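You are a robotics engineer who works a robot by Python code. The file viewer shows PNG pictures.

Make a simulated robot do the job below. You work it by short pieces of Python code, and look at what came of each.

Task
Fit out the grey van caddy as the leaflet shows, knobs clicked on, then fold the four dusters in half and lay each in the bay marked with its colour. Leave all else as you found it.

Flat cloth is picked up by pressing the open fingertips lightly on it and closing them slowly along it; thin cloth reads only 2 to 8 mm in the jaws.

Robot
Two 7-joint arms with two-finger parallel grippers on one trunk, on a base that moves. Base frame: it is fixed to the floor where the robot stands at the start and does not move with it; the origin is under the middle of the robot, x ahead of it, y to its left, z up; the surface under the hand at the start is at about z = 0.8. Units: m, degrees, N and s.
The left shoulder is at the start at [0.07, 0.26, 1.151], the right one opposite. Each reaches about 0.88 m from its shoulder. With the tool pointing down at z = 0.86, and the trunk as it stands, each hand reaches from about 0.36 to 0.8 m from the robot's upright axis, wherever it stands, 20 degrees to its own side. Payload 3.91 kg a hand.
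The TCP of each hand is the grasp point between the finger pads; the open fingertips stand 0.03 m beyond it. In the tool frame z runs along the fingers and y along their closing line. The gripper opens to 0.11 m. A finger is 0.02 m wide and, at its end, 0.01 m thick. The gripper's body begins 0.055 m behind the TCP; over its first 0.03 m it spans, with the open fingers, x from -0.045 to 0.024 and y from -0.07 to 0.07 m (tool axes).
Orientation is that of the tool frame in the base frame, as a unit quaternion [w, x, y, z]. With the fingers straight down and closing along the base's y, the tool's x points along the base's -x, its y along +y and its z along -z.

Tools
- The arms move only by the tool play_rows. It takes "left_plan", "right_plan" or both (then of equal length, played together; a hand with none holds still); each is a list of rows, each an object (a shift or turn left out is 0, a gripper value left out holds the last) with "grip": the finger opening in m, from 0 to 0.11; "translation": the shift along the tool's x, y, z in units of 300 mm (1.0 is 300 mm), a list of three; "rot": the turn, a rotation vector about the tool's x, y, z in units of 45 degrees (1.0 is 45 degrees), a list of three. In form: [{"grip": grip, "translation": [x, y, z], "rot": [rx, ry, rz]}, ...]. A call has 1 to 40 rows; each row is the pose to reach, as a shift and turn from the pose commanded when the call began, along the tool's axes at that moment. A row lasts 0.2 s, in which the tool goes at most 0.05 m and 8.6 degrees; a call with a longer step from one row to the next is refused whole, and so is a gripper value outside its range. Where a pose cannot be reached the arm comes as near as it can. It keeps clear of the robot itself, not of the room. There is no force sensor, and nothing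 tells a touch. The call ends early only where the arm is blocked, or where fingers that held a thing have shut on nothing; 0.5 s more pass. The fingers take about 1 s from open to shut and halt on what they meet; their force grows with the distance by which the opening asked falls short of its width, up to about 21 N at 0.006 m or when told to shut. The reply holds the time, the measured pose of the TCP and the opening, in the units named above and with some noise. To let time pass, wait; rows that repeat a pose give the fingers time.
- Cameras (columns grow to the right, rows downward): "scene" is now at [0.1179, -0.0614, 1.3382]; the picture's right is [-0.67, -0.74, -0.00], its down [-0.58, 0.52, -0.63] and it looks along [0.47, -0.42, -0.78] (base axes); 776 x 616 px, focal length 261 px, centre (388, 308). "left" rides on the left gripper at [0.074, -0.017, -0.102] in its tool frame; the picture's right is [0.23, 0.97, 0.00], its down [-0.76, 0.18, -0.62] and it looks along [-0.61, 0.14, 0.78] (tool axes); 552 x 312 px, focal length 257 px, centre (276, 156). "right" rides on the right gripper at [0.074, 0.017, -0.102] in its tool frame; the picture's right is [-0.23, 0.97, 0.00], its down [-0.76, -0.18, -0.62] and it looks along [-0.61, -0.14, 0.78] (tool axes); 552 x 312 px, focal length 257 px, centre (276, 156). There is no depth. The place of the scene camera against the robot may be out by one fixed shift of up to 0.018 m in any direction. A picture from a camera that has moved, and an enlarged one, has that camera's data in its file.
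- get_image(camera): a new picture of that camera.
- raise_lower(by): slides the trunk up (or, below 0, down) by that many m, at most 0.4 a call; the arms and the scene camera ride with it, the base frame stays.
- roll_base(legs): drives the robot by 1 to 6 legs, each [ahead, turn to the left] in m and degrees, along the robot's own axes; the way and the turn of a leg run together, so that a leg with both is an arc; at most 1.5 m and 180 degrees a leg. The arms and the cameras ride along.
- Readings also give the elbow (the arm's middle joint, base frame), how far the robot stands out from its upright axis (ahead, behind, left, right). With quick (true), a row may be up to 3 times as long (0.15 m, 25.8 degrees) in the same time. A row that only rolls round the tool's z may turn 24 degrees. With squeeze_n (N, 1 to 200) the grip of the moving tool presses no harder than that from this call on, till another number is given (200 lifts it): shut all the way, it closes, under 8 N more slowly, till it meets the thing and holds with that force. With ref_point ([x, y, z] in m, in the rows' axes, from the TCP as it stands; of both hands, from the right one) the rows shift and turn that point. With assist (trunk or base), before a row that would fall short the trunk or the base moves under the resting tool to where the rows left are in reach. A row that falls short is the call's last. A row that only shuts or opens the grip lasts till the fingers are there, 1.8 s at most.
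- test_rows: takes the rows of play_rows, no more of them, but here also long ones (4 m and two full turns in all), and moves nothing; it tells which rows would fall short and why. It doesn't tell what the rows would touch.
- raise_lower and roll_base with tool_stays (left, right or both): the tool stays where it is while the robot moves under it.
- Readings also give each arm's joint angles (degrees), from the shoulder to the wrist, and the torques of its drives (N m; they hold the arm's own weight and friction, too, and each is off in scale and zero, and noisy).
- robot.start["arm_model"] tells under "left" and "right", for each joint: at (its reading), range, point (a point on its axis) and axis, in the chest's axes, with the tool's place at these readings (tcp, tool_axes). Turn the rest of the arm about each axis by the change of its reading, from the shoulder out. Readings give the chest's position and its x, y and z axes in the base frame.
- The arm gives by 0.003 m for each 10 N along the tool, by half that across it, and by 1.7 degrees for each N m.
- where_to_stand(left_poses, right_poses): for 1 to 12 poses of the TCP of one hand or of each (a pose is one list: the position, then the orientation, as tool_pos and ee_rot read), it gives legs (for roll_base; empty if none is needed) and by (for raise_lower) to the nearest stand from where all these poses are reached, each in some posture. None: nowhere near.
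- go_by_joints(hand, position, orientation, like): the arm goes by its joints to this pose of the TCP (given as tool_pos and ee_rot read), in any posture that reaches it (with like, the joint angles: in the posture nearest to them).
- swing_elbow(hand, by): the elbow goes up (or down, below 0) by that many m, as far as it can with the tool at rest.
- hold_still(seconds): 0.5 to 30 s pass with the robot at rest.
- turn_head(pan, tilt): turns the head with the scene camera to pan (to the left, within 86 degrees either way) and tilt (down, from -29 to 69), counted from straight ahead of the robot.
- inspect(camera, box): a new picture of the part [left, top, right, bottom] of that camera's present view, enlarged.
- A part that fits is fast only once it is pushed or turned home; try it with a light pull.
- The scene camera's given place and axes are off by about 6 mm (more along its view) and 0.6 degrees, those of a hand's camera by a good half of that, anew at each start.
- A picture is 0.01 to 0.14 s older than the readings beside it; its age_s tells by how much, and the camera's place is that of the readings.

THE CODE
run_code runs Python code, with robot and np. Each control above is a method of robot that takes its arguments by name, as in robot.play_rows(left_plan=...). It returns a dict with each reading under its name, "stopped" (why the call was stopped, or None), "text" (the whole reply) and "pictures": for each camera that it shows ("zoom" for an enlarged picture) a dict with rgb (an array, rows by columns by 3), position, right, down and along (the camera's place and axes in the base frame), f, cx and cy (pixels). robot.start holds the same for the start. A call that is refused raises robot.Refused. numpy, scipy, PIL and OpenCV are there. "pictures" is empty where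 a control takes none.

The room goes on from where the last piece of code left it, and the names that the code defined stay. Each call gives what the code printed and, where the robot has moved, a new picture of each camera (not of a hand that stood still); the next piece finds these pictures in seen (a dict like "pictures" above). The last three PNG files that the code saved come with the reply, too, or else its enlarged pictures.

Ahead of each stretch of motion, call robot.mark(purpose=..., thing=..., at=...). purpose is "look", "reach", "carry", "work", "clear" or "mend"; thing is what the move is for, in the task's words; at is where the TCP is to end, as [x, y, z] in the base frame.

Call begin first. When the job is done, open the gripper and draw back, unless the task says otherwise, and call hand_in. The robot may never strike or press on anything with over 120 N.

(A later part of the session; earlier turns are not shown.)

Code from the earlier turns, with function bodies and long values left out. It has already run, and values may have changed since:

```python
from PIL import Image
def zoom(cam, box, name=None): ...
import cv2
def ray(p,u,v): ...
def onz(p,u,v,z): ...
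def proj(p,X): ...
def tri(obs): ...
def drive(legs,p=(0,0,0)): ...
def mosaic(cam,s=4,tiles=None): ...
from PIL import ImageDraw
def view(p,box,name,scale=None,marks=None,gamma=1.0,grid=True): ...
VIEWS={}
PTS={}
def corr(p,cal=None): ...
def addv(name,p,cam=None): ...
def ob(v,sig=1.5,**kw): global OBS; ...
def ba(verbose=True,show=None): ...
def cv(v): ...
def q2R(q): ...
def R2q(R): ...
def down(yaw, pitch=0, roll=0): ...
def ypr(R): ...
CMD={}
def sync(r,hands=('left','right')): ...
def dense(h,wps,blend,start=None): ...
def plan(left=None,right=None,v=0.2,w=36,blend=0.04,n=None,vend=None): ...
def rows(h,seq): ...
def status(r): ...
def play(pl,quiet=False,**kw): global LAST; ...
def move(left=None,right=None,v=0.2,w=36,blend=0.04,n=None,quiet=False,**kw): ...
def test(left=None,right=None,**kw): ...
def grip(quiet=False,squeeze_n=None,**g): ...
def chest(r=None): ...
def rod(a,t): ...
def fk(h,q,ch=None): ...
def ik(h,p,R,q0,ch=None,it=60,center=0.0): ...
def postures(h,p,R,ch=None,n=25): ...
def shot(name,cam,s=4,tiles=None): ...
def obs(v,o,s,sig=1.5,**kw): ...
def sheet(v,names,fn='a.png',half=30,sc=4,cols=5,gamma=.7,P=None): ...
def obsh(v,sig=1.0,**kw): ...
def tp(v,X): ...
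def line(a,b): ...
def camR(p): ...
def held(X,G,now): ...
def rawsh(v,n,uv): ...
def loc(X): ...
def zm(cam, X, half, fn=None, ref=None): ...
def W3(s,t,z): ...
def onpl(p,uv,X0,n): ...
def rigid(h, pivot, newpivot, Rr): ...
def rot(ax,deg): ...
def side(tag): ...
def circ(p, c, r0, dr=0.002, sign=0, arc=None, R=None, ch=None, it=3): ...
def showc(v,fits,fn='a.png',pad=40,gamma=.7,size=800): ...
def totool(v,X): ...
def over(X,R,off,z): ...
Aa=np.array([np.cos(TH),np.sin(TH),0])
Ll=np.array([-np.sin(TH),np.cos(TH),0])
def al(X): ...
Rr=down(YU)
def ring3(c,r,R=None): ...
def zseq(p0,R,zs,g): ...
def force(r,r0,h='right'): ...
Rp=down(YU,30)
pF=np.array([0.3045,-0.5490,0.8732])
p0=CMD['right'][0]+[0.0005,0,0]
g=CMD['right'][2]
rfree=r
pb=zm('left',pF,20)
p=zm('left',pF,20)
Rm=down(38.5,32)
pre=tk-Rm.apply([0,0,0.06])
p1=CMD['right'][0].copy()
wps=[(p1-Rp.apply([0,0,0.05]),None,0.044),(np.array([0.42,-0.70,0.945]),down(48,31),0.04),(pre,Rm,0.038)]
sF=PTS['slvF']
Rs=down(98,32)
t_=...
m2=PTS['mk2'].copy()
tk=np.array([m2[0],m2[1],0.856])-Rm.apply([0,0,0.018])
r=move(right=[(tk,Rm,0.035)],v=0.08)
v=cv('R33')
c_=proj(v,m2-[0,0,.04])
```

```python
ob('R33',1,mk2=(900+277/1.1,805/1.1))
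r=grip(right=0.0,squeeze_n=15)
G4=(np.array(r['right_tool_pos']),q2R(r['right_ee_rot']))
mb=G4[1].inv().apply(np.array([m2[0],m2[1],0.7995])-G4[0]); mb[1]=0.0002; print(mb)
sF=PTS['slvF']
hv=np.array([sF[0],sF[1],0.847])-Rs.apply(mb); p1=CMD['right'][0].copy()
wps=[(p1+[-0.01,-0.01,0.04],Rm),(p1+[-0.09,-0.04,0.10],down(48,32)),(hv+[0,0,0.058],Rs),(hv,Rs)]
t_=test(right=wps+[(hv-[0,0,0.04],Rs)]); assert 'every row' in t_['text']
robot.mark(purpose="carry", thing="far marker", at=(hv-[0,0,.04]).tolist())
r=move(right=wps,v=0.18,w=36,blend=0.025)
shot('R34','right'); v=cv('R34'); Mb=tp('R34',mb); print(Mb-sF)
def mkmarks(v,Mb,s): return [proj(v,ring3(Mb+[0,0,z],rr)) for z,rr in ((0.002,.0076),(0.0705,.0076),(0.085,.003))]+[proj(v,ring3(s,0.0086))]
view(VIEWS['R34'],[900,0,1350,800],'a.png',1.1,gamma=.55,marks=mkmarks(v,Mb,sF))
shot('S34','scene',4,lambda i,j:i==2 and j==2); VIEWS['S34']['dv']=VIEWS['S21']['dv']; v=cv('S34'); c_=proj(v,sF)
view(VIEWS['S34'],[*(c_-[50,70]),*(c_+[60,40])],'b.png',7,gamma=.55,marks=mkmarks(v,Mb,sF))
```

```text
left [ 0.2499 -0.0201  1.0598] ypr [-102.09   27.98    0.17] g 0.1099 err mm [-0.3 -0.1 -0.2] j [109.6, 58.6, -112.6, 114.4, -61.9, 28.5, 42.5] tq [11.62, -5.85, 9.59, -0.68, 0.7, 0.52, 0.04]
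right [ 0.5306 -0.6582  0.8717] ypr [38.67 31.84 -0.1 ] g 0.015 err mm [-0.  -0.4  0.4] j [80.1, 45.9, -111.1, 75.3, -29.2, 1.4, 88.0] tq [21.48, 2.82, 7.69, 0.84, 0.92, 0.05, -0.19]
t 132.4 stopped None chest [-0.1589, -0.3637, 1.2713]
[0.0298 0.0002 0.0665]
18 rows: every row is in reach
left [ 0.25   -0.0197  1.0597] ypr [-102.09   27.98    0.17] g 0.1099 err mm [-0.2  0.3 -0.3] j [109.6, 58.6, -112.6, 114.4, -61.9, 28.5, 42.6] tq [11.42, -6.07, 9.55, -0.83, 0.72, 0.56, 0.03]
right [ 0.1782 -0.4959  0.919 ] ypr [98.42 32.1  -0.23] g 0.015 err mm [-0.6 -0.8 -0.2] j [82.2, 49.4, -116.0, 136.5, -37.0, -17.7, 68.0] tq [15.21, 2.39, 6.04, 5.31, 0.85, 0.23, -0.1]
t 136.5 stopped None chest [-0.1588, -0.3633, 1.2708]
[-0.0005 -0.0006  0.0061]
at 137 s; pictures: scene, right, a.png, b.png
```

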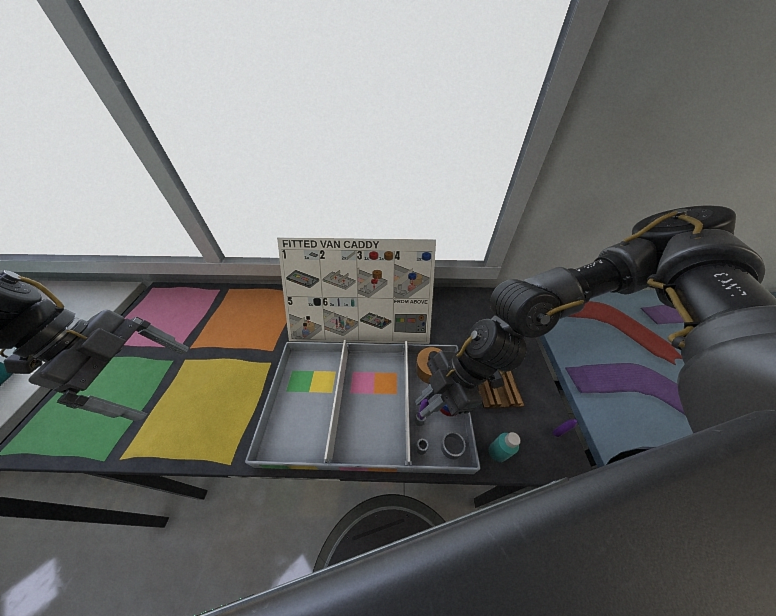

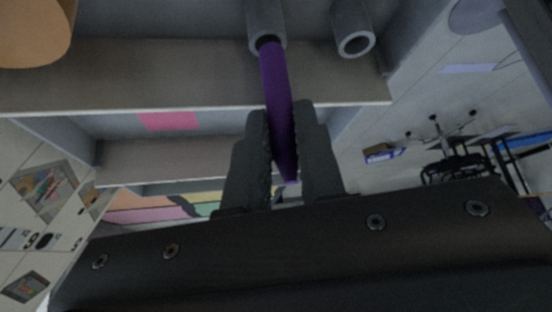

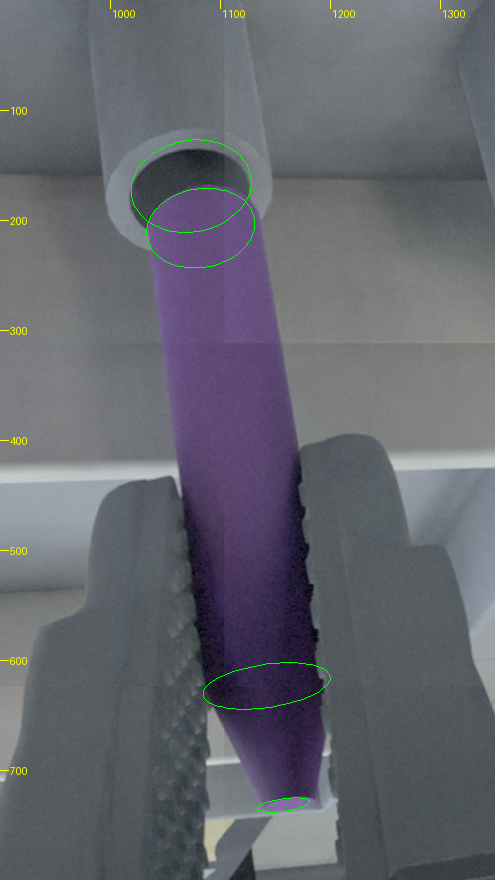

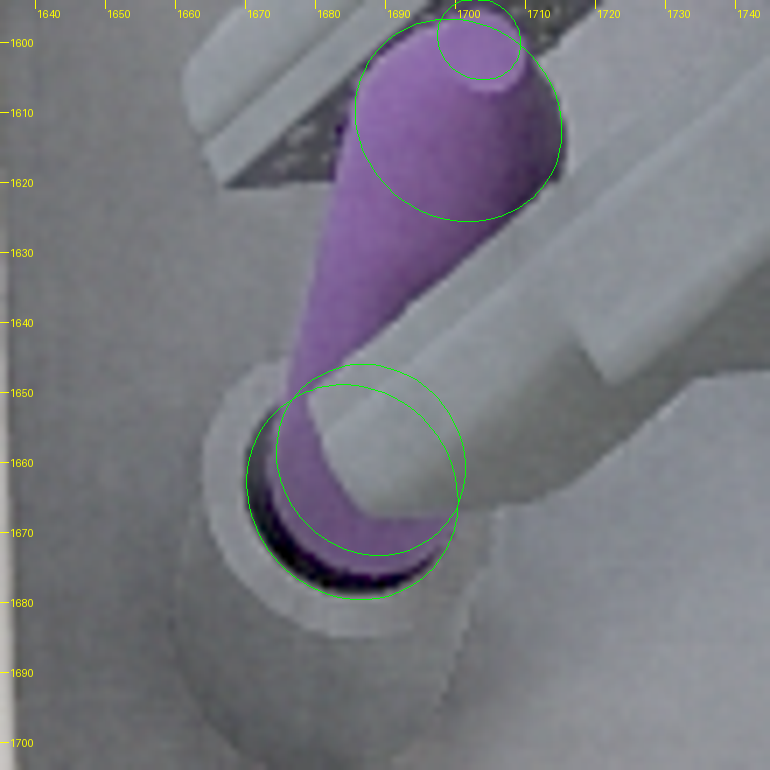

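```python
p0=CMD['right'][0]+[0.0005,0,0]; g=CMD['right'][2]; rfree=r
r=play({'right':zseq(p0,Rs,[0.9185,0.917,0.914,0.910,0.904,0.896,0.888,0.883,0.8805,0.880],g)}); print(force(r,rfree))
zm('scene',sF,25,'a.png');
```

```text
left [ 0.2499 -0.02    1.0598] ypr [-102.09   27.98    0.17] g 0.1099 err mm [-0.3  0.  -0.2] j [109.6, 58.6, -112.6, 114.4, -61.9, 28.5, 42.6] tq [11.61, -5.83, 9.51, -0.66, 0.71, 0.52, 0.04]
right [ 0.1794 -0.4957  0.8803] ypr [98.29 32.09 -0.36] g 0.015 err mm [ 0.1 -0.6  0.3] j [75.9, 48.7, -116.2, 131.3, -33.7, -18.9, 61.3] tq [15.03, 2.71, 5.96, 5.74, 0.82, 0.16, -0.13]
t 138.7 stopped None chest [-0.1588, -0.3636, 1.2708]
[ 0.7  1.  -1.1]
at 139 s; pictures: scene, right, a.png
```

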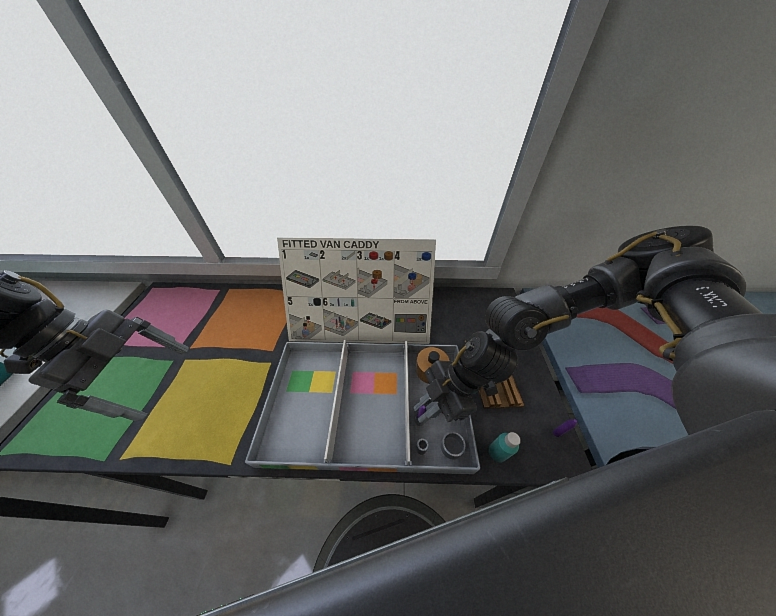

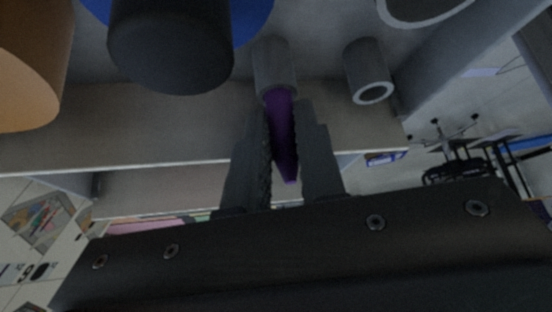

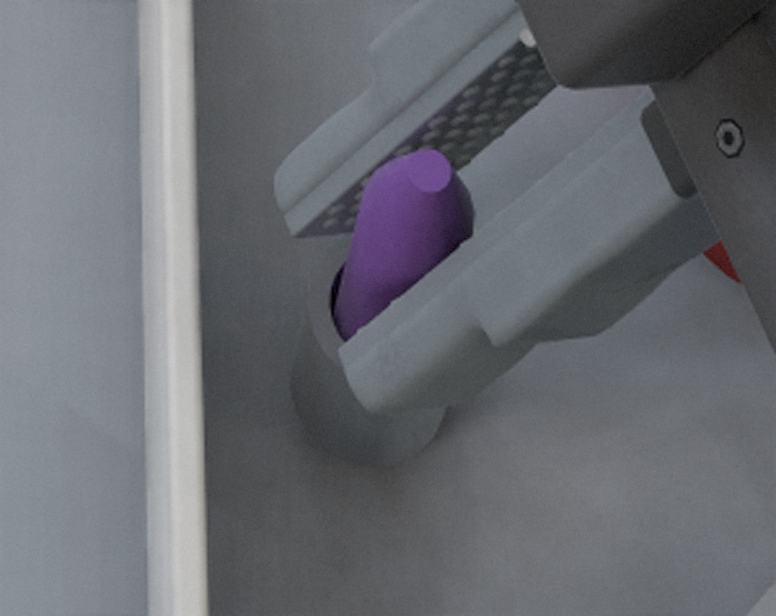

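```python
p1=CMD['right'][0].copy(); m1=PTS['mk1'].copy(); hd=np.radians(5.5); bk=0.16*np.array([np.cos(hd),np.sin(hd),0])
wps=[(p1-Rs.apply([0,0,0.03])+[0,0,0.04],None,0.03),(np.array([m1[0],m1[1],0.955])+bk,Rr,0.036)]
t_=test(right=wps); assert 'every row' in t_['text']
robot.mark(purpose="clear", thing="far marker", at=wps[0][0].tolist())
r=grip(right=0.03,quiet=True)
robot.mark(purpose="reach", thing="near marker", at=[m1[0],m1[1],0.874])
r=move(right=wps,v=0.18,w=36,blend=0.03)
r=robot.roll_base(legs=[[-0.16,0]]); LAST=r; sync(r); status(r); print(r['robot x, y, heading'])
shot('R35','right'); sheet('R35',['mk1','cap'],'a.png',half=120,sc=2,cols=2)
```

```text
12 rows: every row is in reach
left [ 0.2498 -0.02    1.0598] ypr [-102.09   27.98    0.17] g 0.1099 err mm [-0.4  0.  -0.2] j [109.7, 58.6, -112.6, 114.4, -61.9, 28.6, 42.6] tq [11.7, -6.2, 9.58, -0.72, 0.69, 0.52, 0.06]
right [ 0.256  -0.7792  0.9546] ypr [78.72  0.4   0.12] g 0.036 err mm [-0.2 -1.1 -0.4] j [104.5, 71.7, -120.7, 122.7, -73.0, -5.0, 65.8] tq [12.34, -3.36, 6.85, 2.36, -0.13, -0.12, -0.12]
t 142.4 stopped None chest [-0.159, -0.3636, 1.2704]
left [ 0.0921 -0.0329  1.0591] ypr [-102.     27.96    0.14] g 0.1099 err mm [0. 0. 0.] j [109.7, 58.6, -112.6, 114.4, -61.9, 28.5, 42.6] tq [11.56, -5.81, 9.65, -0.91, 0.69, 0.62, 0.0]
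right [ 0.0994 -0.7917  0.9543] ypr [78.8  -0.18  0.15] g 0.036 err mm [0. 0. 0.] j [104.5, 71.3, -120.8, 122.8, -73.3, -5.2, 66.4] tq [12.03, -3.04, 6.98, 2.0, -0.15, 0.09, -0.14]
t 144.5 stopped None chest [-0.3158, -0.3771, 1.2704]
[-0.3176, -0.3816, 5.7]
at 144 s; pictures: scene, right, left, a.png
```

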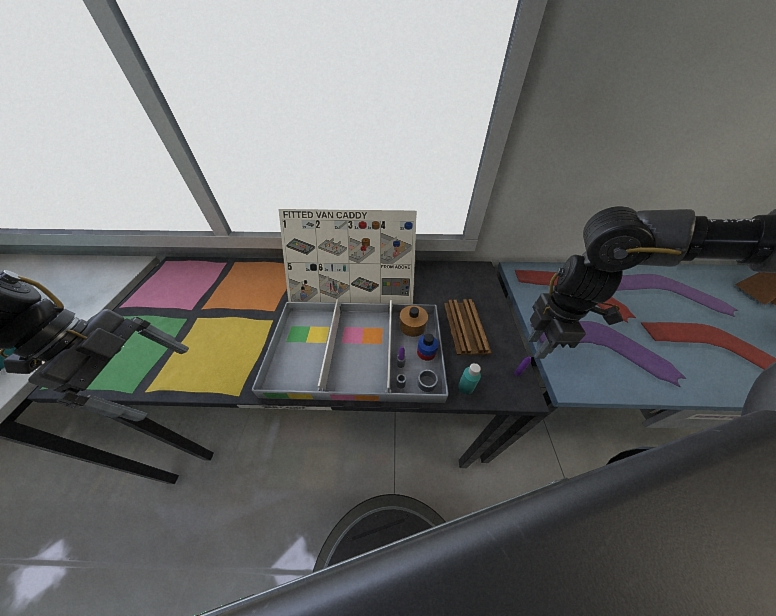

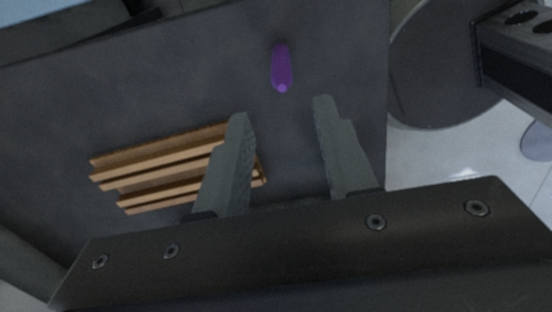

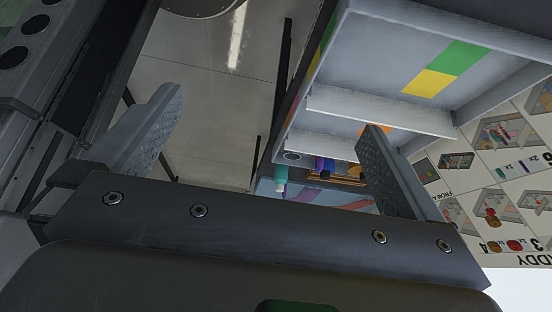

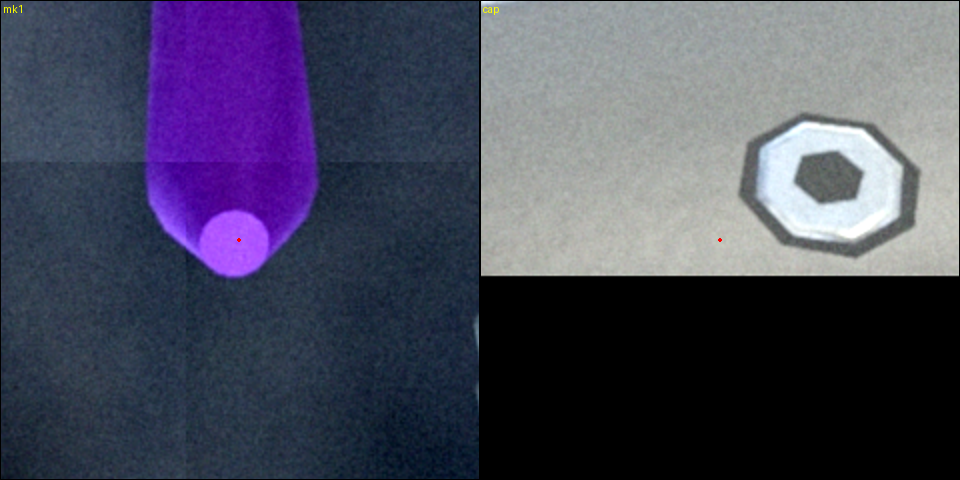

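```python
obsh('R35',1,mk1=(234,243)); m1=onz(cv('R35'),*rawsh('R35','mk1',(234,243)),0.8842); print(m1)
r=move(right=[(np.array([m1[0],m1[1],0.92]),Rr),(np.array([m1[0],m1[1],0.873]),Rr,0.034)],v=0.1,blend=0.02)
r=grip(right=0.0,squeeze_n=15)
shot('R36','right',4,lambda i,j:0<i<3 and j<3)
f=circ(cv('R36'),m1,0.003,0.0015,-1); print(f[:3],totool('R36',f[0]))
G4=(np.array(r['right_tool_pos']),q2R(r['right_ee_rot']))
mb=G4[1].inv().apply(np.array([f[0][0],f[0][1],0.7995])-G4[0]); print(mb)
assert np.abs(mb[:2]).max()<0.003
sN=PTS['slvN']; hv=np.array([sN[0],sN[1],0.847])-Rr.apply(mb); p1=CMD['right'][0].copy()
wps=[(p1+[0.005,0,0.06],Rr),(np.array([0.138,-0.66,0.952]),Rr),(hv+[0,0,0.03],Rr),(hv,Rr)]
t_=test(right=wps+[(hv-[0,0,0.04],Rr)]); assert 'every row' in t_['text']
robot.mark(purpose="carry", thing="near marker", at=(hv-[0,0,.04]).tolist())
r=move(right=wps,v=0.18,w=36,blend=0.03)
shot('R37','right'); v=cv('R37'); Mb=tp('R37',mb); print(Mb-sN)
view(VIEWS['R37'],[950,100,1300,800],'a.png',1.3,gamma=.55,marks=mkmarks(v,Mb,sN))
shot('S37','scene',4,lambda i,j:i==2 and j==2); v=cv('S37'); c_=proj(v,sN)
view(VIEWS['S37'],[*(c_-[45,70]),*(c_+[65,40])],'b.png',7,gamma=.55,marks=mkmarks(v,Mb,sN))
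fr=circ(cv('R37'),PTS['ring'],0.0211,0.002,1); print(fr[:3],PTS['ring'])
```

```text
[ 0.0974 -0.7936  0.8842]
left [ 0.0911 -0.0333  1.0598] ypr [-102.02   28.03    0.24] g 0.1099 err mm [-1.  -0.4  0.7] j [109.7, 58.6, -112.6, 114.4, -61.9, 28.5, 42.6] tq [11.49, -5.95, 9.61, -0.65, 0.71, 0.53, 0.03]
right [ 0.097  -0.7937  0.8731] ypr [78.72 -0.22 -0.27] g 0.0329 err mm [-0.4 -0.1  0.1] j [90.9, 68.5, -122.6, 115.8, -60.8, -13.3, 60.7] tq [12.89, 0.47, 6.35, 3.01, -0.03, -0.13, -0.15]
t 146.1 stopped None chest [-0.3171, -0.3776, 1.2704]
left [ 0.0909 -0.0334  1.0599] ypr [-102.02   28.03    0.24] g 0.1099 err mm [-1.2 -0.5  0.8] j [109.7, 58.6, -112.6, 114.4, -61.9, 28.6, 42.6] tq [11.78, -5.8, 9.56, -0.51, 0.72, 0.51, 0.06]
right [ 0.0965 -0.7937  0.873 ] ypr [78.72 -0.13 -0.34] g 0.015 err mm [-0.9 -0.1  0. ] j [90.8, 68.6, -122.5, 115.8, -60.7, -13.2, 60.6] tq [12.41, 0.2, 6.23, 2.45, -0.13, -0.11, -0.11]
t 147.4 stopped None chest [-0.3173, -0.3777, 1.2704]
(array([ 0.0959, -0.7935,  0.8842]), np.float64(0.002988889297093858), np.float64(0.019108759003720617)) [-0.0001  0.0006 -0.0112]
[-0.0003  0.0011  0.0735]
14 rows: every row is in reach
left [ 0.0909 -0.0328  1.0597] ypr [-102.02   28.03    0.24] g 0.1099 err mm [-1.2  0.1  0.6] j [109.6, 58.6, -112.6, 114.4, -61.9, 28.5, 42.6] tq [11.33, -6.19, 9.53, -0.91, 0.74, 0.54, 0.04]
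right [ 0.1188 -0.474   0.9211] ypr [78.55 -0.02  0.16] g 0.015 err mm [-0.7 -0.1  0.6] j [92.5, 18.9, -113.1, 116.6, -68.8, -7.6, 112.8] tq [20.22, 0.59, 6.82, 2.12, -0.1, 0.08, -0.18]
t 150.7 stopped None chest [-0.3174, -0.3769, 1.2709]
[-0.0009 -0.0001  0.0069]
(array([ 0.1103, -0.5404,  0.8341]), np.float64(0.021077069990159673), np.float64(0.04213604746466232)) [ 0.1093 -0.541   0.8341]
at 151 s; pictures: scene, right, a.png, b.png
```

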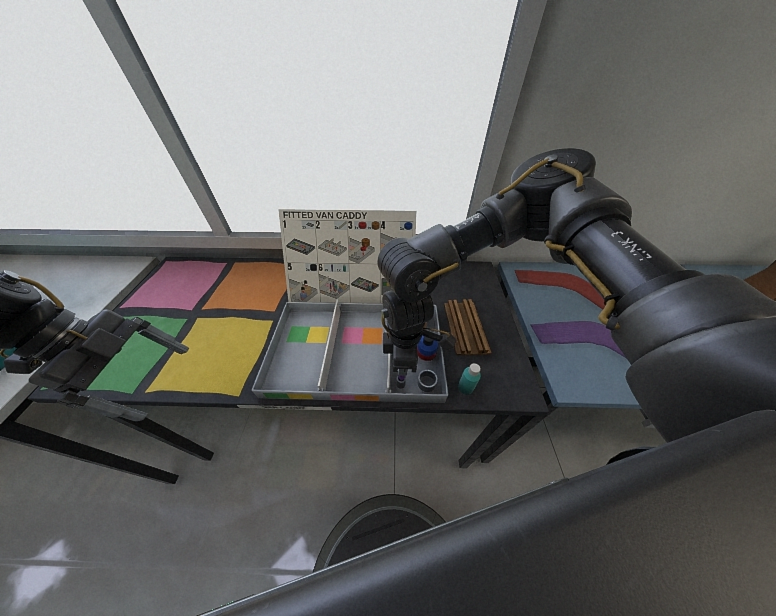

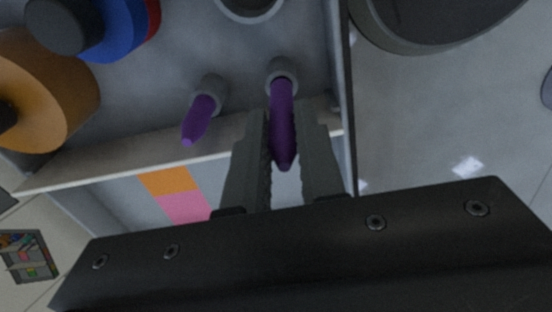

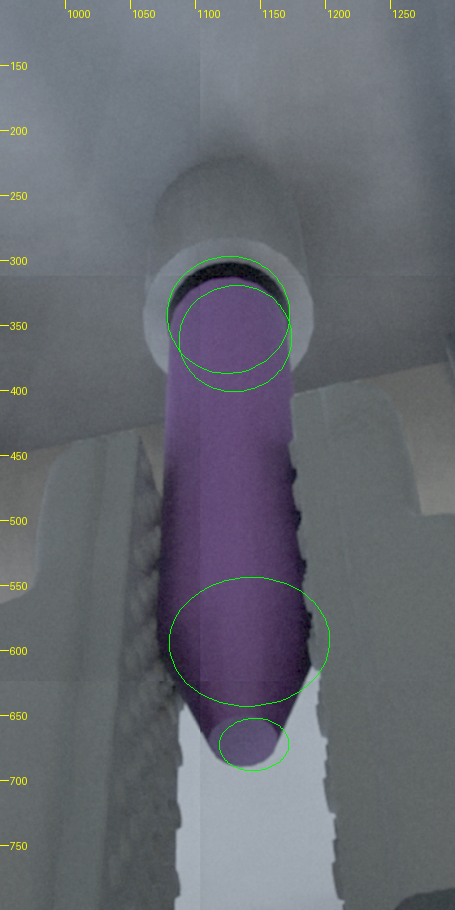

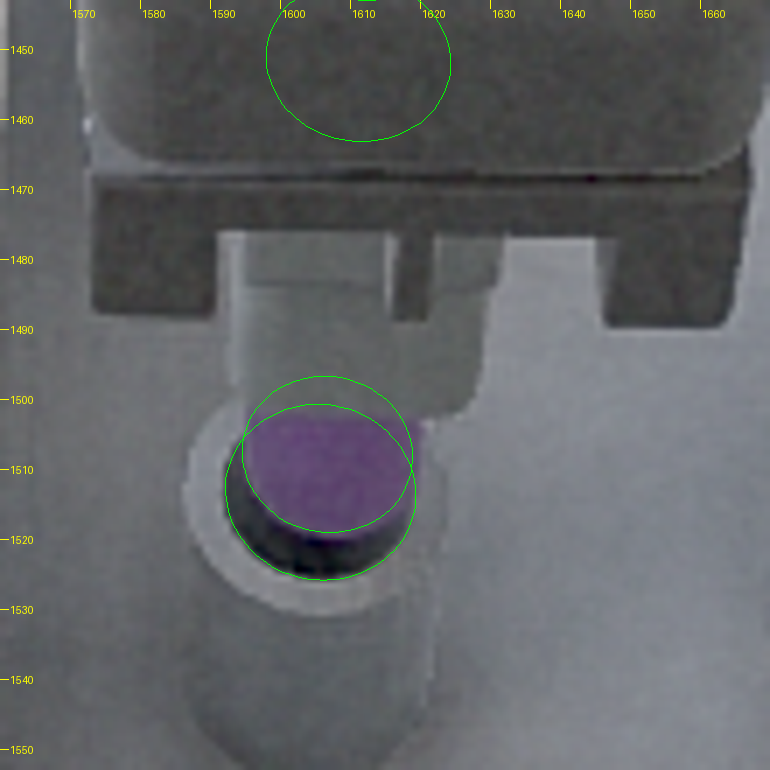

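```python
p0=CMD['right'][0]+[-0.0007,0.0005,0]; g=CMD['right'][2]; rfree=r
r=play({'right':zseq(p0,Rr,[0.9198,0.918,0.915,0.911,0.905,0.897,0.889,0.884,0.8815,0.881],g)}); print(force(r,rfree))
shot('R38','right',4,lambda i,j:0<i<3 and j<3); view(VIEWS['R38'],[950,100,1300,800],'a.png',1,gamma=.55)
assert abs(r['right_tool_pos'][2]-0.881)<0.0015
f=circ(cv('R38'),tp('R38',[0,0,-0.0112]),0.003,0.002,-1); print(totool('R38',f[0]),f[1])
```

```text
left [ 0.0911 -0.0331  1.0597] ypr [-102.02   28.03    0.24] g 0.1099 err mm [-1.  -0.2  0.6] j [109.6, 58.6, -112.6, 114.4, -61.9, 28.5, 42.6] tq [11.45, -5.88, 9.58, -0.77, 0.71, 0.53, 0.04]
right [ 0.1185 -0.4735  0.8817] ypr [78.55 -0.02  0.16] g 0.015 err mm [-0.3 -0.1  0.7] j [87.6, 18.3, -114.8, 112.6, -67.0, -11.6, 109.5] tq [20.59, 0.45, 6.79, 3.14, -0.04, -0.06, -0.13]
t 152.9 stopped None chest [-0.3171, -0.3773, 1.2709]
[ 1.8  0.6 -2.8]
[-0.0001  0.0006 -0.0112] 0.0029706075036284754
at 153 s; pictures: scene, right, a.png
```

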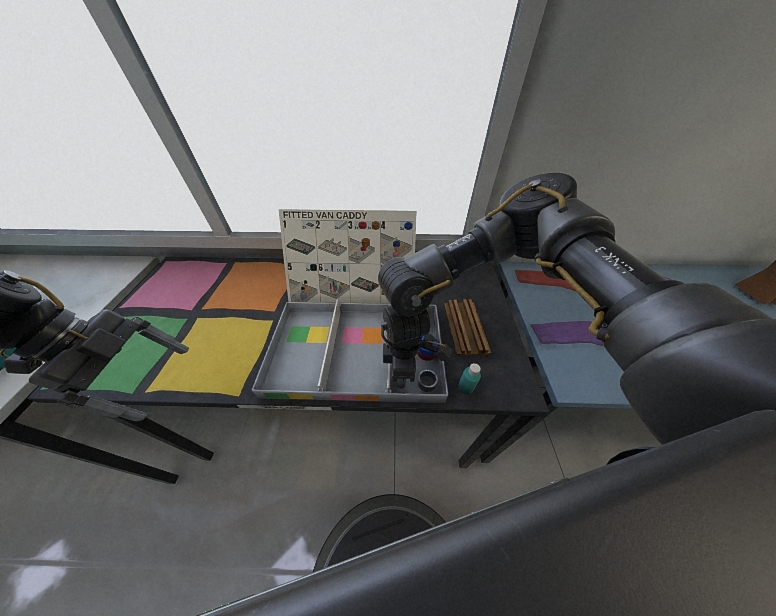

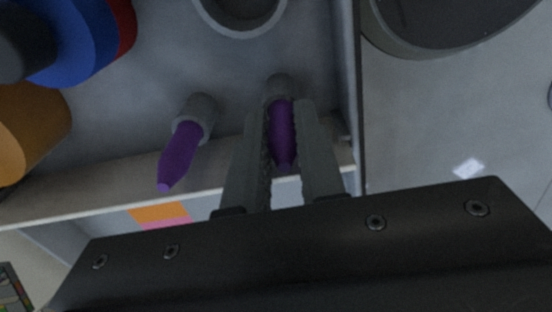

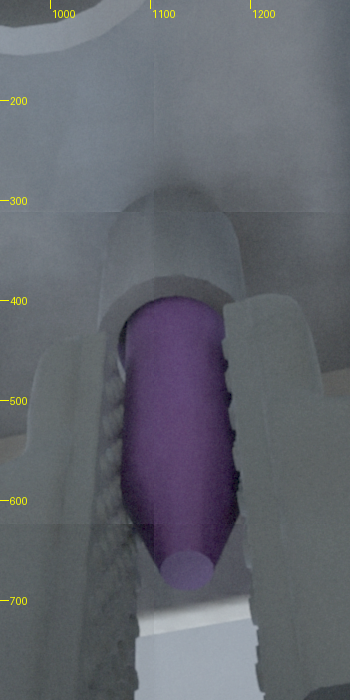

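```python
p1=CMD['right'][0].copy(); bt=PTS['cap'].copy()
wps=[(p1+[0,0,0.07],None,0.03),(np.array([bt[0],bt[1],0.955]),Rr,0.06)]
t_=test(right=wps+[(np.array([bt[0],bt[1],0.878]),Rr)]); assert 'every row' in t_['text']
robot.mark(purpose="clear", thing="near marker", at=wps[0][0].tolist())
r=grip(right=0.03,quiet=True)
robot.mark(purpose="reach", thing="bottle", at=[bt[0],bt[1],0.878])
r=move(right=wps,v=0.16,blend=0.02)
shot('R39','right'); v=cv('R39')
view(VIEWS['R39'],[900,0,1350,600],'a.png',1.5,gamma=.6,marks=[proj(v,ring3([bt[0],bt[1],z],rr)) for z,rr in ((0.7995,.019),(0.875,.019),(0.9035,.0125))])
```

```text
10 rows: every row is in reach
left [ 0.0911 -0.0332  1.0599] ypr [-102.02   28.03    0.24] g 0.1099 err mm [-1.  -0.3  0.8] j [109.5, 58.7, -112.2, 114.4, -62.2, 28.6, 42.6] tq [11.43, -5.91, 9.52, -0.54, 0.74, 0.48, 0.06]
right [ 0.0822 -0.6394  0.9555] ypr [78.55  0.23  0.1 ] g 0.0592 err mm [-0.6  0.   0.5] j [99.2, 47.3, -116.6, 135.0, -71.1, -9.3, 101.6] tq [16.72, -0.31, 5.82, 2.7, -0.14, 0.06, -0.19]
t 156.1 stopped None chest [-0.3172, -0.3775, 1.2697]
at 156 s; pictures: scene, right, a.png
```

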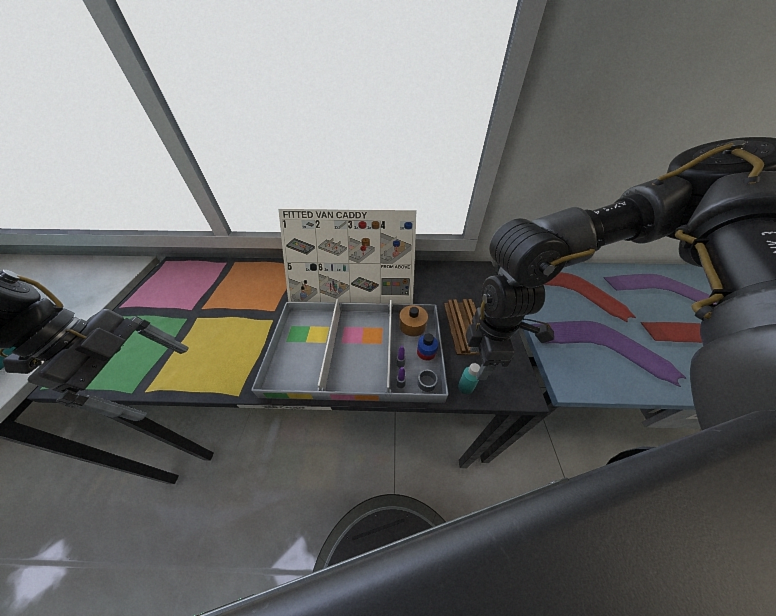

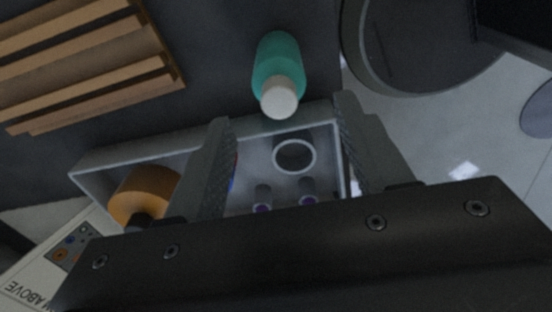

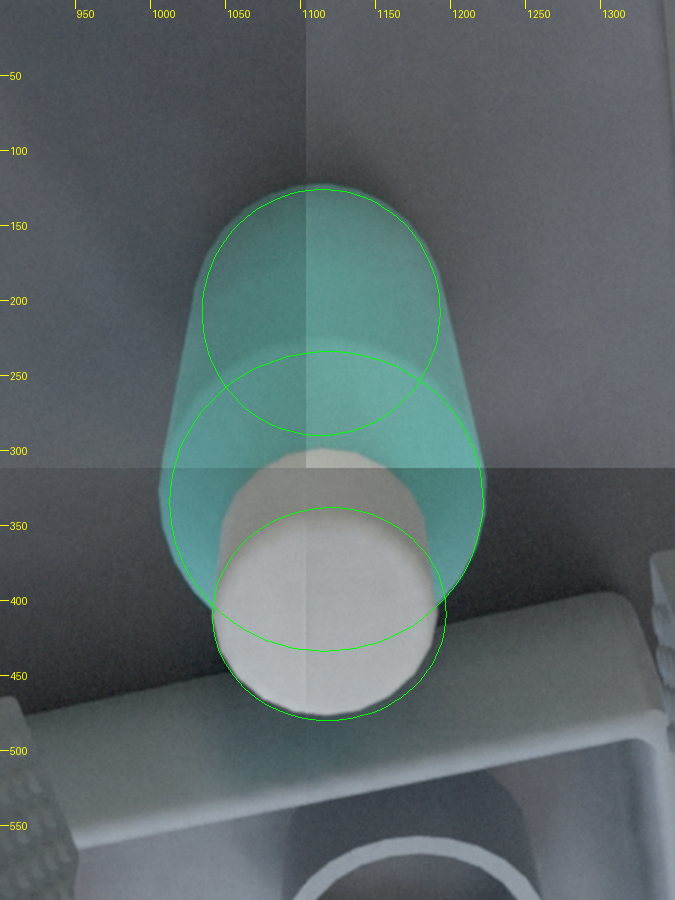

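```python
v=cv('R39')
fb=circ(v,[bt[0],bt[1],0.801],0.02,0.002,0,arc=(200,320)); fs=circ(v,[bt[0],bt[1],0.873],0.02,0.002,0,arc=(140,390)); fc=circ(v,[bt[0],bt[1],0.9025],0.012,0.002,0,arc=(-20,180)); fr2=circ(v,PTS['ring'],0.0211,0.002,1)
for f in (fb,fs,fc,fr2): print(f[:3])
b0=(fs[0]+fc[0])/2
r=move(right=[(np.array([b0[0],b0[1],0.877]),Rr,0.058)],v=0.1,quiet=True)
r=grip(right=0.0,squeeze_n=18)
shot('R40','right',4,lambda i,j:0<i<3 and j<3); v=cv('R40')
fb=circ(v,[b0[0],b0[1],0.801],0.02,0.002,0,arc=(200,320)); fs=circ(v,[b0[0],b0[1],0.873],0.02,0.002,0,arc=(200,320)); fc=circ(v,[b0[0],b0[1],0.9025],0.012,0.002,0,arc=(-20,180))
showc('R40',[fb,fs,fc],size=700); print([totool('R40',f[0]) for f in (fb,fs,fc)])
```

```text
(array([ 0.0832, -0.6395,  0.801 ]), np.float64(0.020115762817280898), np.float64(0.023268418434347835))
(array([ 0.0833, -0.6395,  0.873 ]), np.float64(0.019942792589066897), np.float64(0.07989352268809105))
(array([ 0.0834, -0.6393,  0.9025]), np.float64(0.011975263271554749), np.float64(0.03480992426176635))
(array([ 0.1099, -0.5403,  0.8341]), np.float64(0.020963391812748325), np.float64(0.027833328898346867))
left [ 0.0911 -0.0332  1.0598] ypr [-102.02   28.03    0.24] g 0.1099 err mm [-1.  -0.3  0.7] j [109.5, 58.7, -112.2, 114.4, -62.2, 28.6, 42.6] tq [11.62, -5.63, 9.53, -0.68, 0.68, 0.53, 0.04]
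right [ 0.0827 -0.6398  0.8773] ypr [78.55  0.16  0.02] g 0.0392 err mm [-0.6 -0.4  0.3] j [87.8, 45.7, -119.7, 126.6, -64.8, -19.3, 94.0] tq [16.45, 0.58, 5.55, 3.8, -0.16, -0.13, -0.11]
t 159.5 stopped None chest [-0.3172, -0.3775, 1.2699]
[ 0.0827 -0.639   0.801 ] r 20.12 med 0.03
[ 0.0826 -0.6383  0.873 ] r 20.57 med 0.161
[ 0.0824 -0.6383  0.9025] r 12.02 med 0.044
[array([-0.0006,  0.0001,  0.0763]), array([-0.0015,  0.0004,  0.0043]), array([-0.0015,  0.0006, -0.0252])]
at 159 s; pictures: scene, right, a.png
```

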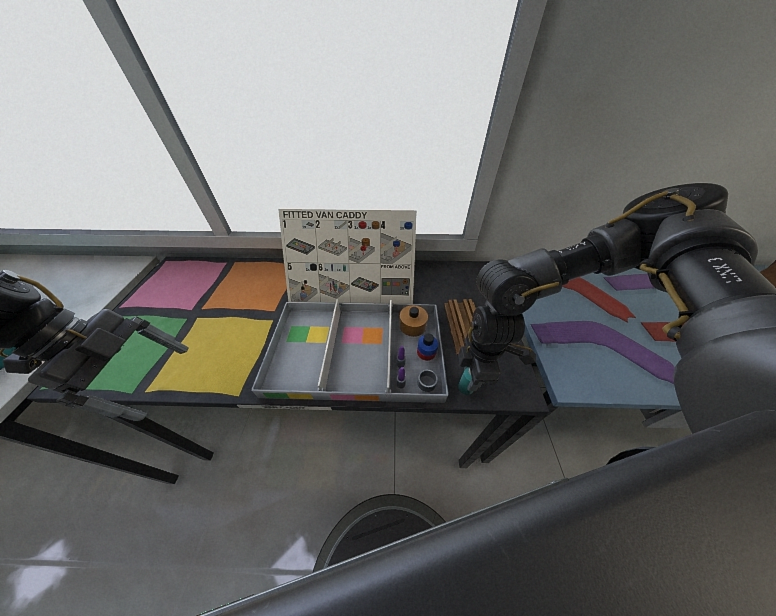

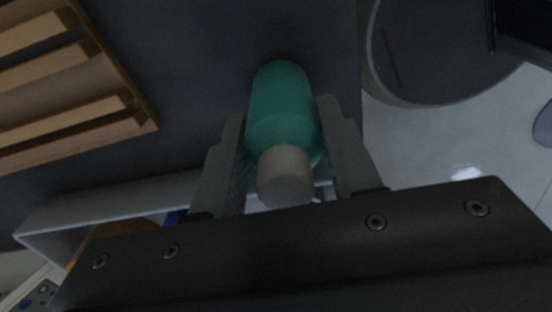

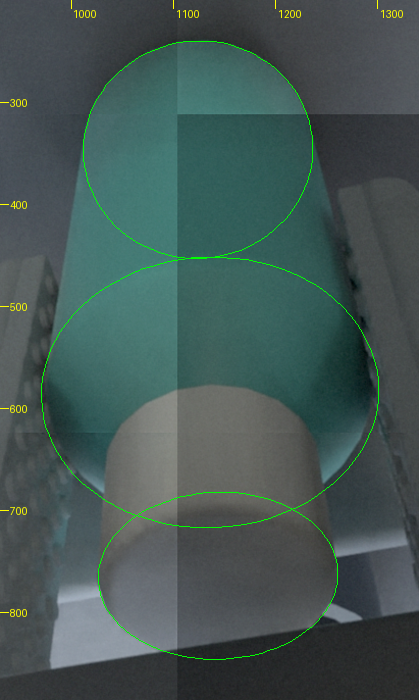

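```python
bb=np.array([-0.0006,0.0001,0.0778]); rg=np.array([0.1100,-0.5405,0.8341])
hv=np.array([rg[0],rg[1],0.839])-Rr.apply(bb); p1=CMD['right'][0].copy()
wps=[(p1+[0,0,0.066],Rr),(hv+[0,0,0.027],Rr),(hv,Rr)]
t_=test(right=wps+[(hv-[0,0,0.035],Rr)]); assert 'every row' in t_['text']
robot.mark(purpose="carry", thing="bottle", at=(hv-[0,0,.032]).tolist())
r=move(right=wps,v=0.14,blend=0.02)
shot('R41','right'); v=cv('R41'); Bb=tp('R41',bb); print(Bb-rg)
fb=circ(v,Bb+[0,0,.0015],0.02,0.0015,0,arc=(200,320)); fo=circ(v,rg,0.0243,0.0015,0,arc=(170,350)); showc('R41',[fb,fo],size=700)
f0=circ(cv('R39'),fr2[0],0.0243,0.0015,0); print('outer from above',f0[:3])
shot('S41','scene',4,lambda i,j:i==2 and j==2); v=cv('S41'); c_=proj(v,rg)
view(VIEWS['S41'],[*(c_-[55,65]),*(c_+[55,45])],'b.png',7,gamma=.55,marks=[proj(v,ring3(Bb+[0,0,.0015],0.02)),proj(v,ring3(rg,0.0211))])
```

```text
8 rows: every row is in reach
left [ 0.0911 -0.033   1.0597] ypr [-102.02   28.03    0.24] g 0.1099 err mm [-1.  -0.1  0.6] j [108.9, 58.7, -112.4, 114.3, -61.8, 28.0, 42.3] tq [11.68, -5.74, 9.52, -0.61, 0.72, 0.54, 0.04]
right [ 0.1087 -0.541   0.9171] ypr [78.55  0.16  0.02] g 0.0392 err mm [-1.3  0.1  0.3] j [91.4, 29.5, -114.6, 122.9, -68.9, -11.7, 108.0] tq [19.73, 0.29, 6.78, 2.57, -0.12, -0.09, -0.11]
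t 161.7 stopped None chest [-0.3172, -0.3771, 1.2751]
[-0.0013  0.0003  0.0052]
[ 0.1089 -0.5403  0.8408] r 20.13 med 0.032
[ 0.1101 -0.5402  0.8341] r 24.47 med 0.022
outer from above (array([ 0.1099, -0.5404,  0.8341]), np.float64(0.024566428662060692), np.float64(0.0328121402418842))
at 162 s; pictures: scene, right, a.png, b.png
```

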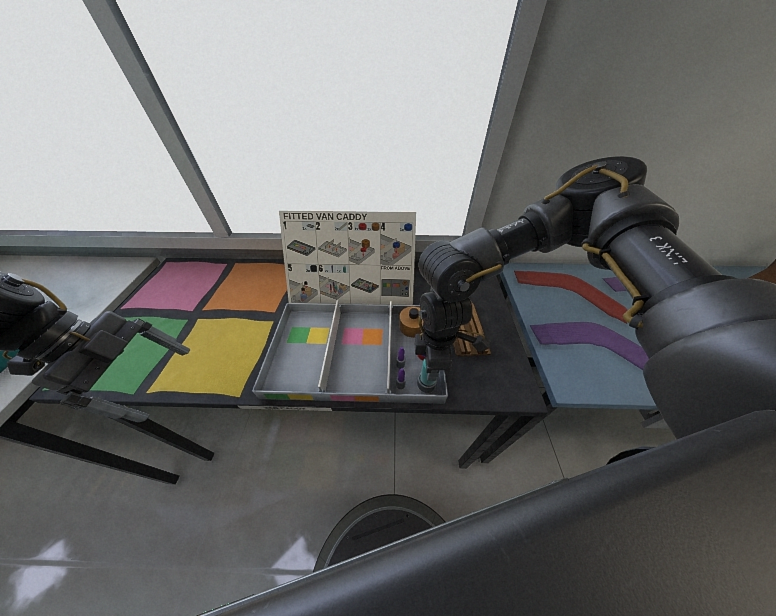

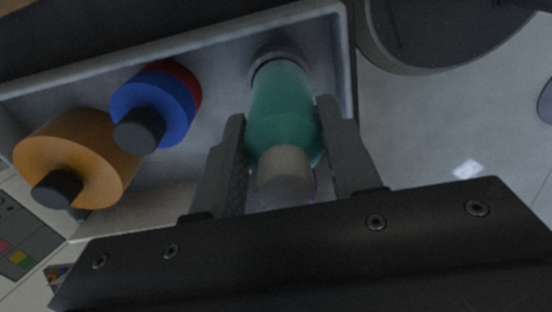

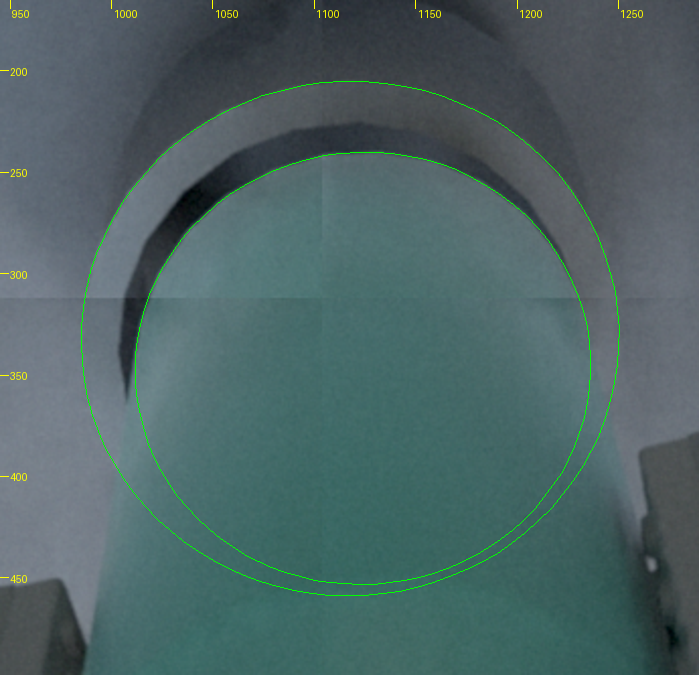

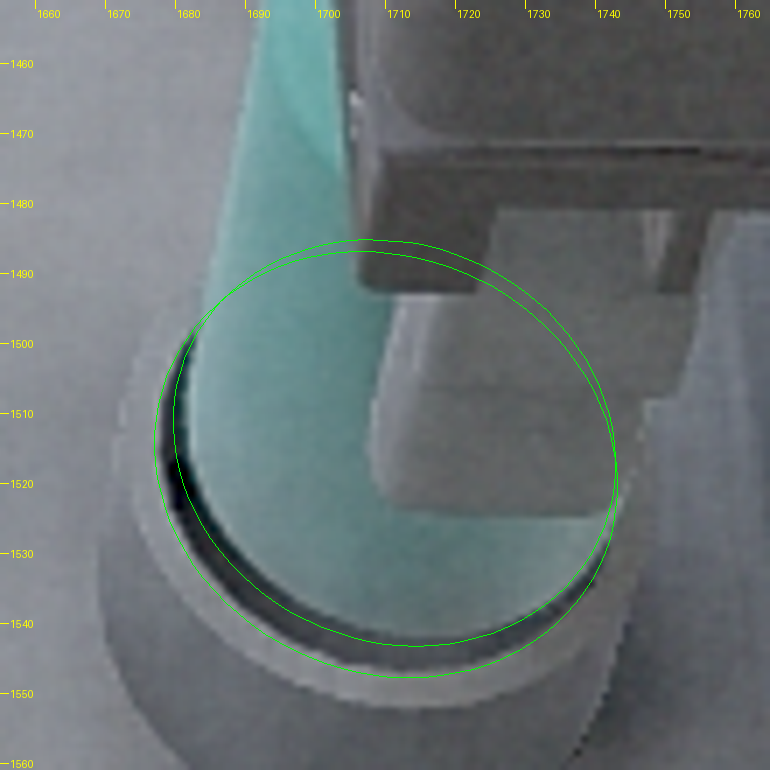

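```python
p0=CMD['right'][0]+[0.0,0.0004,0]; g=CMD['right'][2]; rfree=r
r=play({'right':zseq(p0,Rr,[0.9163,0.915,0.913,0.910,0.905,0.899,0.892,0.887,0.885,0.8845],g)}); print(force(r,rfree))
zm('scene',rg,25,'a.png');
```

```text
left [ 0.0912 -0.0331  1.0596] ypr [-102.02   28.03    0.24] g 0.1099 err mm [-0.9 -0.2  0.5] j [108.9, 58.7, -112.4, 114.3, -61.8, 28.0, 42.3] tq [11.68, -5.61, 9.55, -0.51, 0.69, 0.54, 0.03]
right [ 0.1091 -0.5408  0.8854] ypr [78.55  0.09 -0.07] g 0.0392 err mm [-0.9 -0.1  0.9] j [87.2, 29.0, -115.6, 119.4, -67.2, -15.1, 104.9] tq [19.28, 1.4, 6.47, 3.34, -0.1, 0.01, -0.15]
t 164.0 stopped None chest [-0.317, -0.3773, 1.2751]
[ 1.8  1.8 -1.5]
at 164 s; pictures: scene, right, a.png
```

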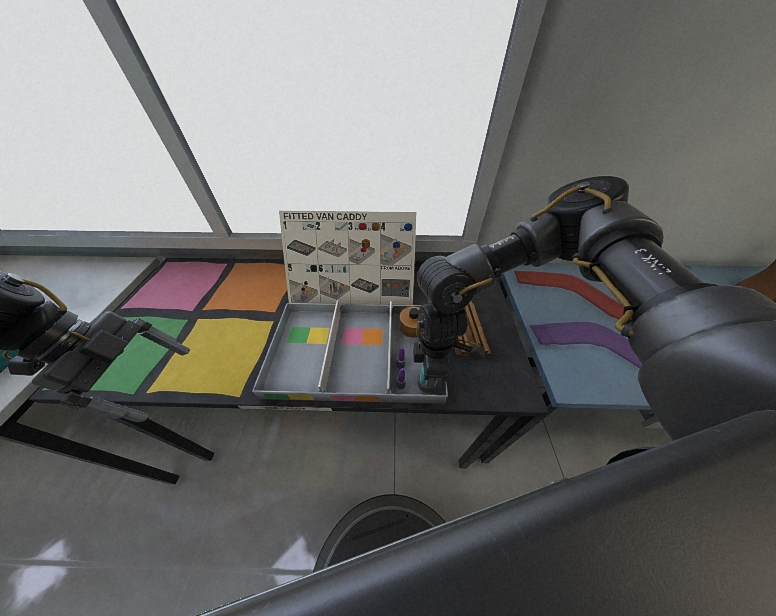

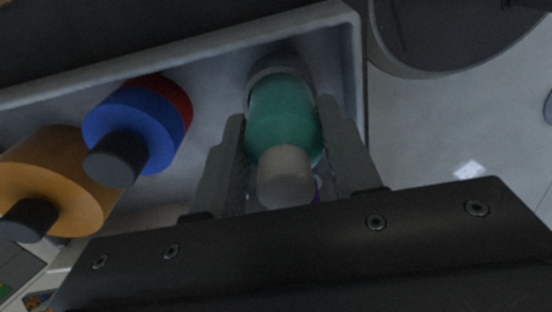

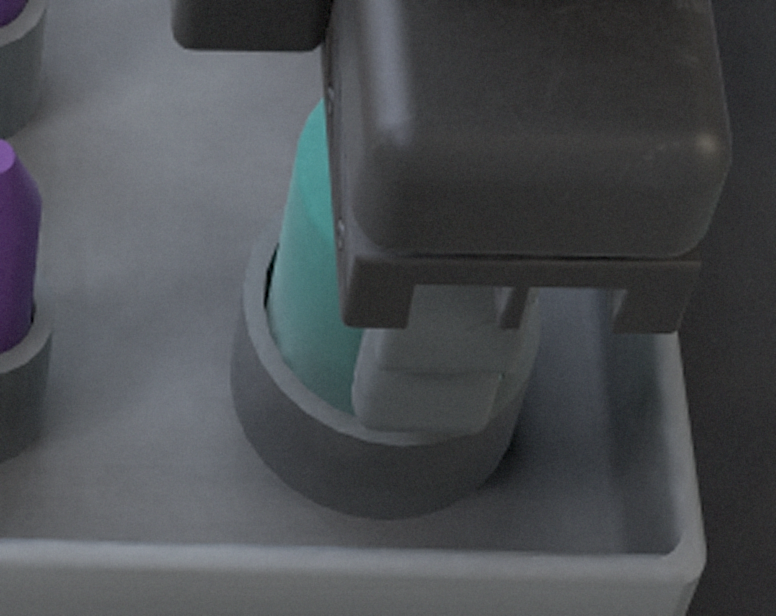

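```python
p1=CMD['right'][0].copy()
robot.mark(purpose="clear", thing="bottle", at=(p1+[0,0,0.085]).tolist())
r=grip(right=0.056,quiet=True)
r=move(right=[(p1+[0,0,0.085],Rr,0.056)],v=0.16)
def T(a,l,z=0.8): return Aa*a+Ll*l+np.array([0,0,z])
def topdown(v,a0,a1,l0,l1,z,fn=None,res=0.001,gamma=.8,marks=None,grid=0.05):
    p=cv(v) if isinstance(v,str) else v
    A,L=np.meshgrid(np.arange(a1,a0,-res),np.arange(l1,l0,-res),indexing='ij')
    X=A[...,None]*Aa+L[...,None]*Ll+np.array([0,0,z]); q=proj(p,X)-.5
    im=cv2.remap(p['rgb'],q[...,0].astype(np.float32),q[...,1].astype(np.float32),cv2.INTER_LINEAR)
    im[((X-p['position'])@p['along'])<0]=0
    if fn:
        I=Image.fromarray((255*(im/255.)**gamma).astype(np.uint8)); d=ImageDraw.Draw(I)
        for a in np.arange(np.ceil(a0/grid)*grid,a1,grid): y=(a1-a)/res; d.line([(0,y),(8,y)],fill=(255,255,255)); d.text((10,y-5),f"{a:.2f}",fill=(255,255,255))
        for l in np.arange(np.ceil(l0/grid)*grid,l1,grid): x=(l1-l)/res; d.line([(x,0),(x,8)],fill=(255,255,255)); d.text((x+2,8),f"{l:.2f}",fill=(255,255,255))
        for m in marks or []:
            m=np.array(m); q_=np.c_[(l1-m[...,1])/res,(a1-m[...,0])/res]
            if len(q_)==1: x,y=q_[0]; d.line([(x-5,y),(x+5,y)],fill=(255,0,0)); d.line([(x,y-5),(x,y+5)],fill=(255,0,0))
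            else: d.line([tuple(x) for x in q_],fill=(255,0,0))
        I.save(fn)
    return im,A,L
topdown('S6',0.1,0.8,-0.6,0.6,0.801,'a.png')
topdown('L5',0.1,0.8,-0.6,0.6,0.801,'b.png')
shot('S42','scene',4,lambda i,j:i<3 and 0<j<3); view(VIEWS['S42'],[1450,1150,1900,1650],'c.png',1.6,gamma=.7)
```

```text
left [ 0.0909 -0.0329  1.0596] ypr [-102.02   28.03    0.24] g 0.1099 err mm [-1.2  0.   0.5] j [108.5, 58.6, -112.5, 114.2, -61.5, 27.7, 42.2] tq [11.61, -5.84, 9.5, -0.58, 0.77, 0.5, 0.03]
right [ 0.1085 -0.5405  0.9705] ypr [78.55  0.09 -0.07] g 0.056 err mm [-1.5  0.2  1. ] j [99.4, 29.6, -114.2, 127.5, -69.4, -5.2, 112.2] tq [20.08, 0.05, 6.52, 2.45, -0.17, 0.07, -0.14]
t 166.9 stopped None chest [-0.3173, -0.3771, 1.2778]
at 167 s; pictures: scene, right, a.png, b.png, c.png
```

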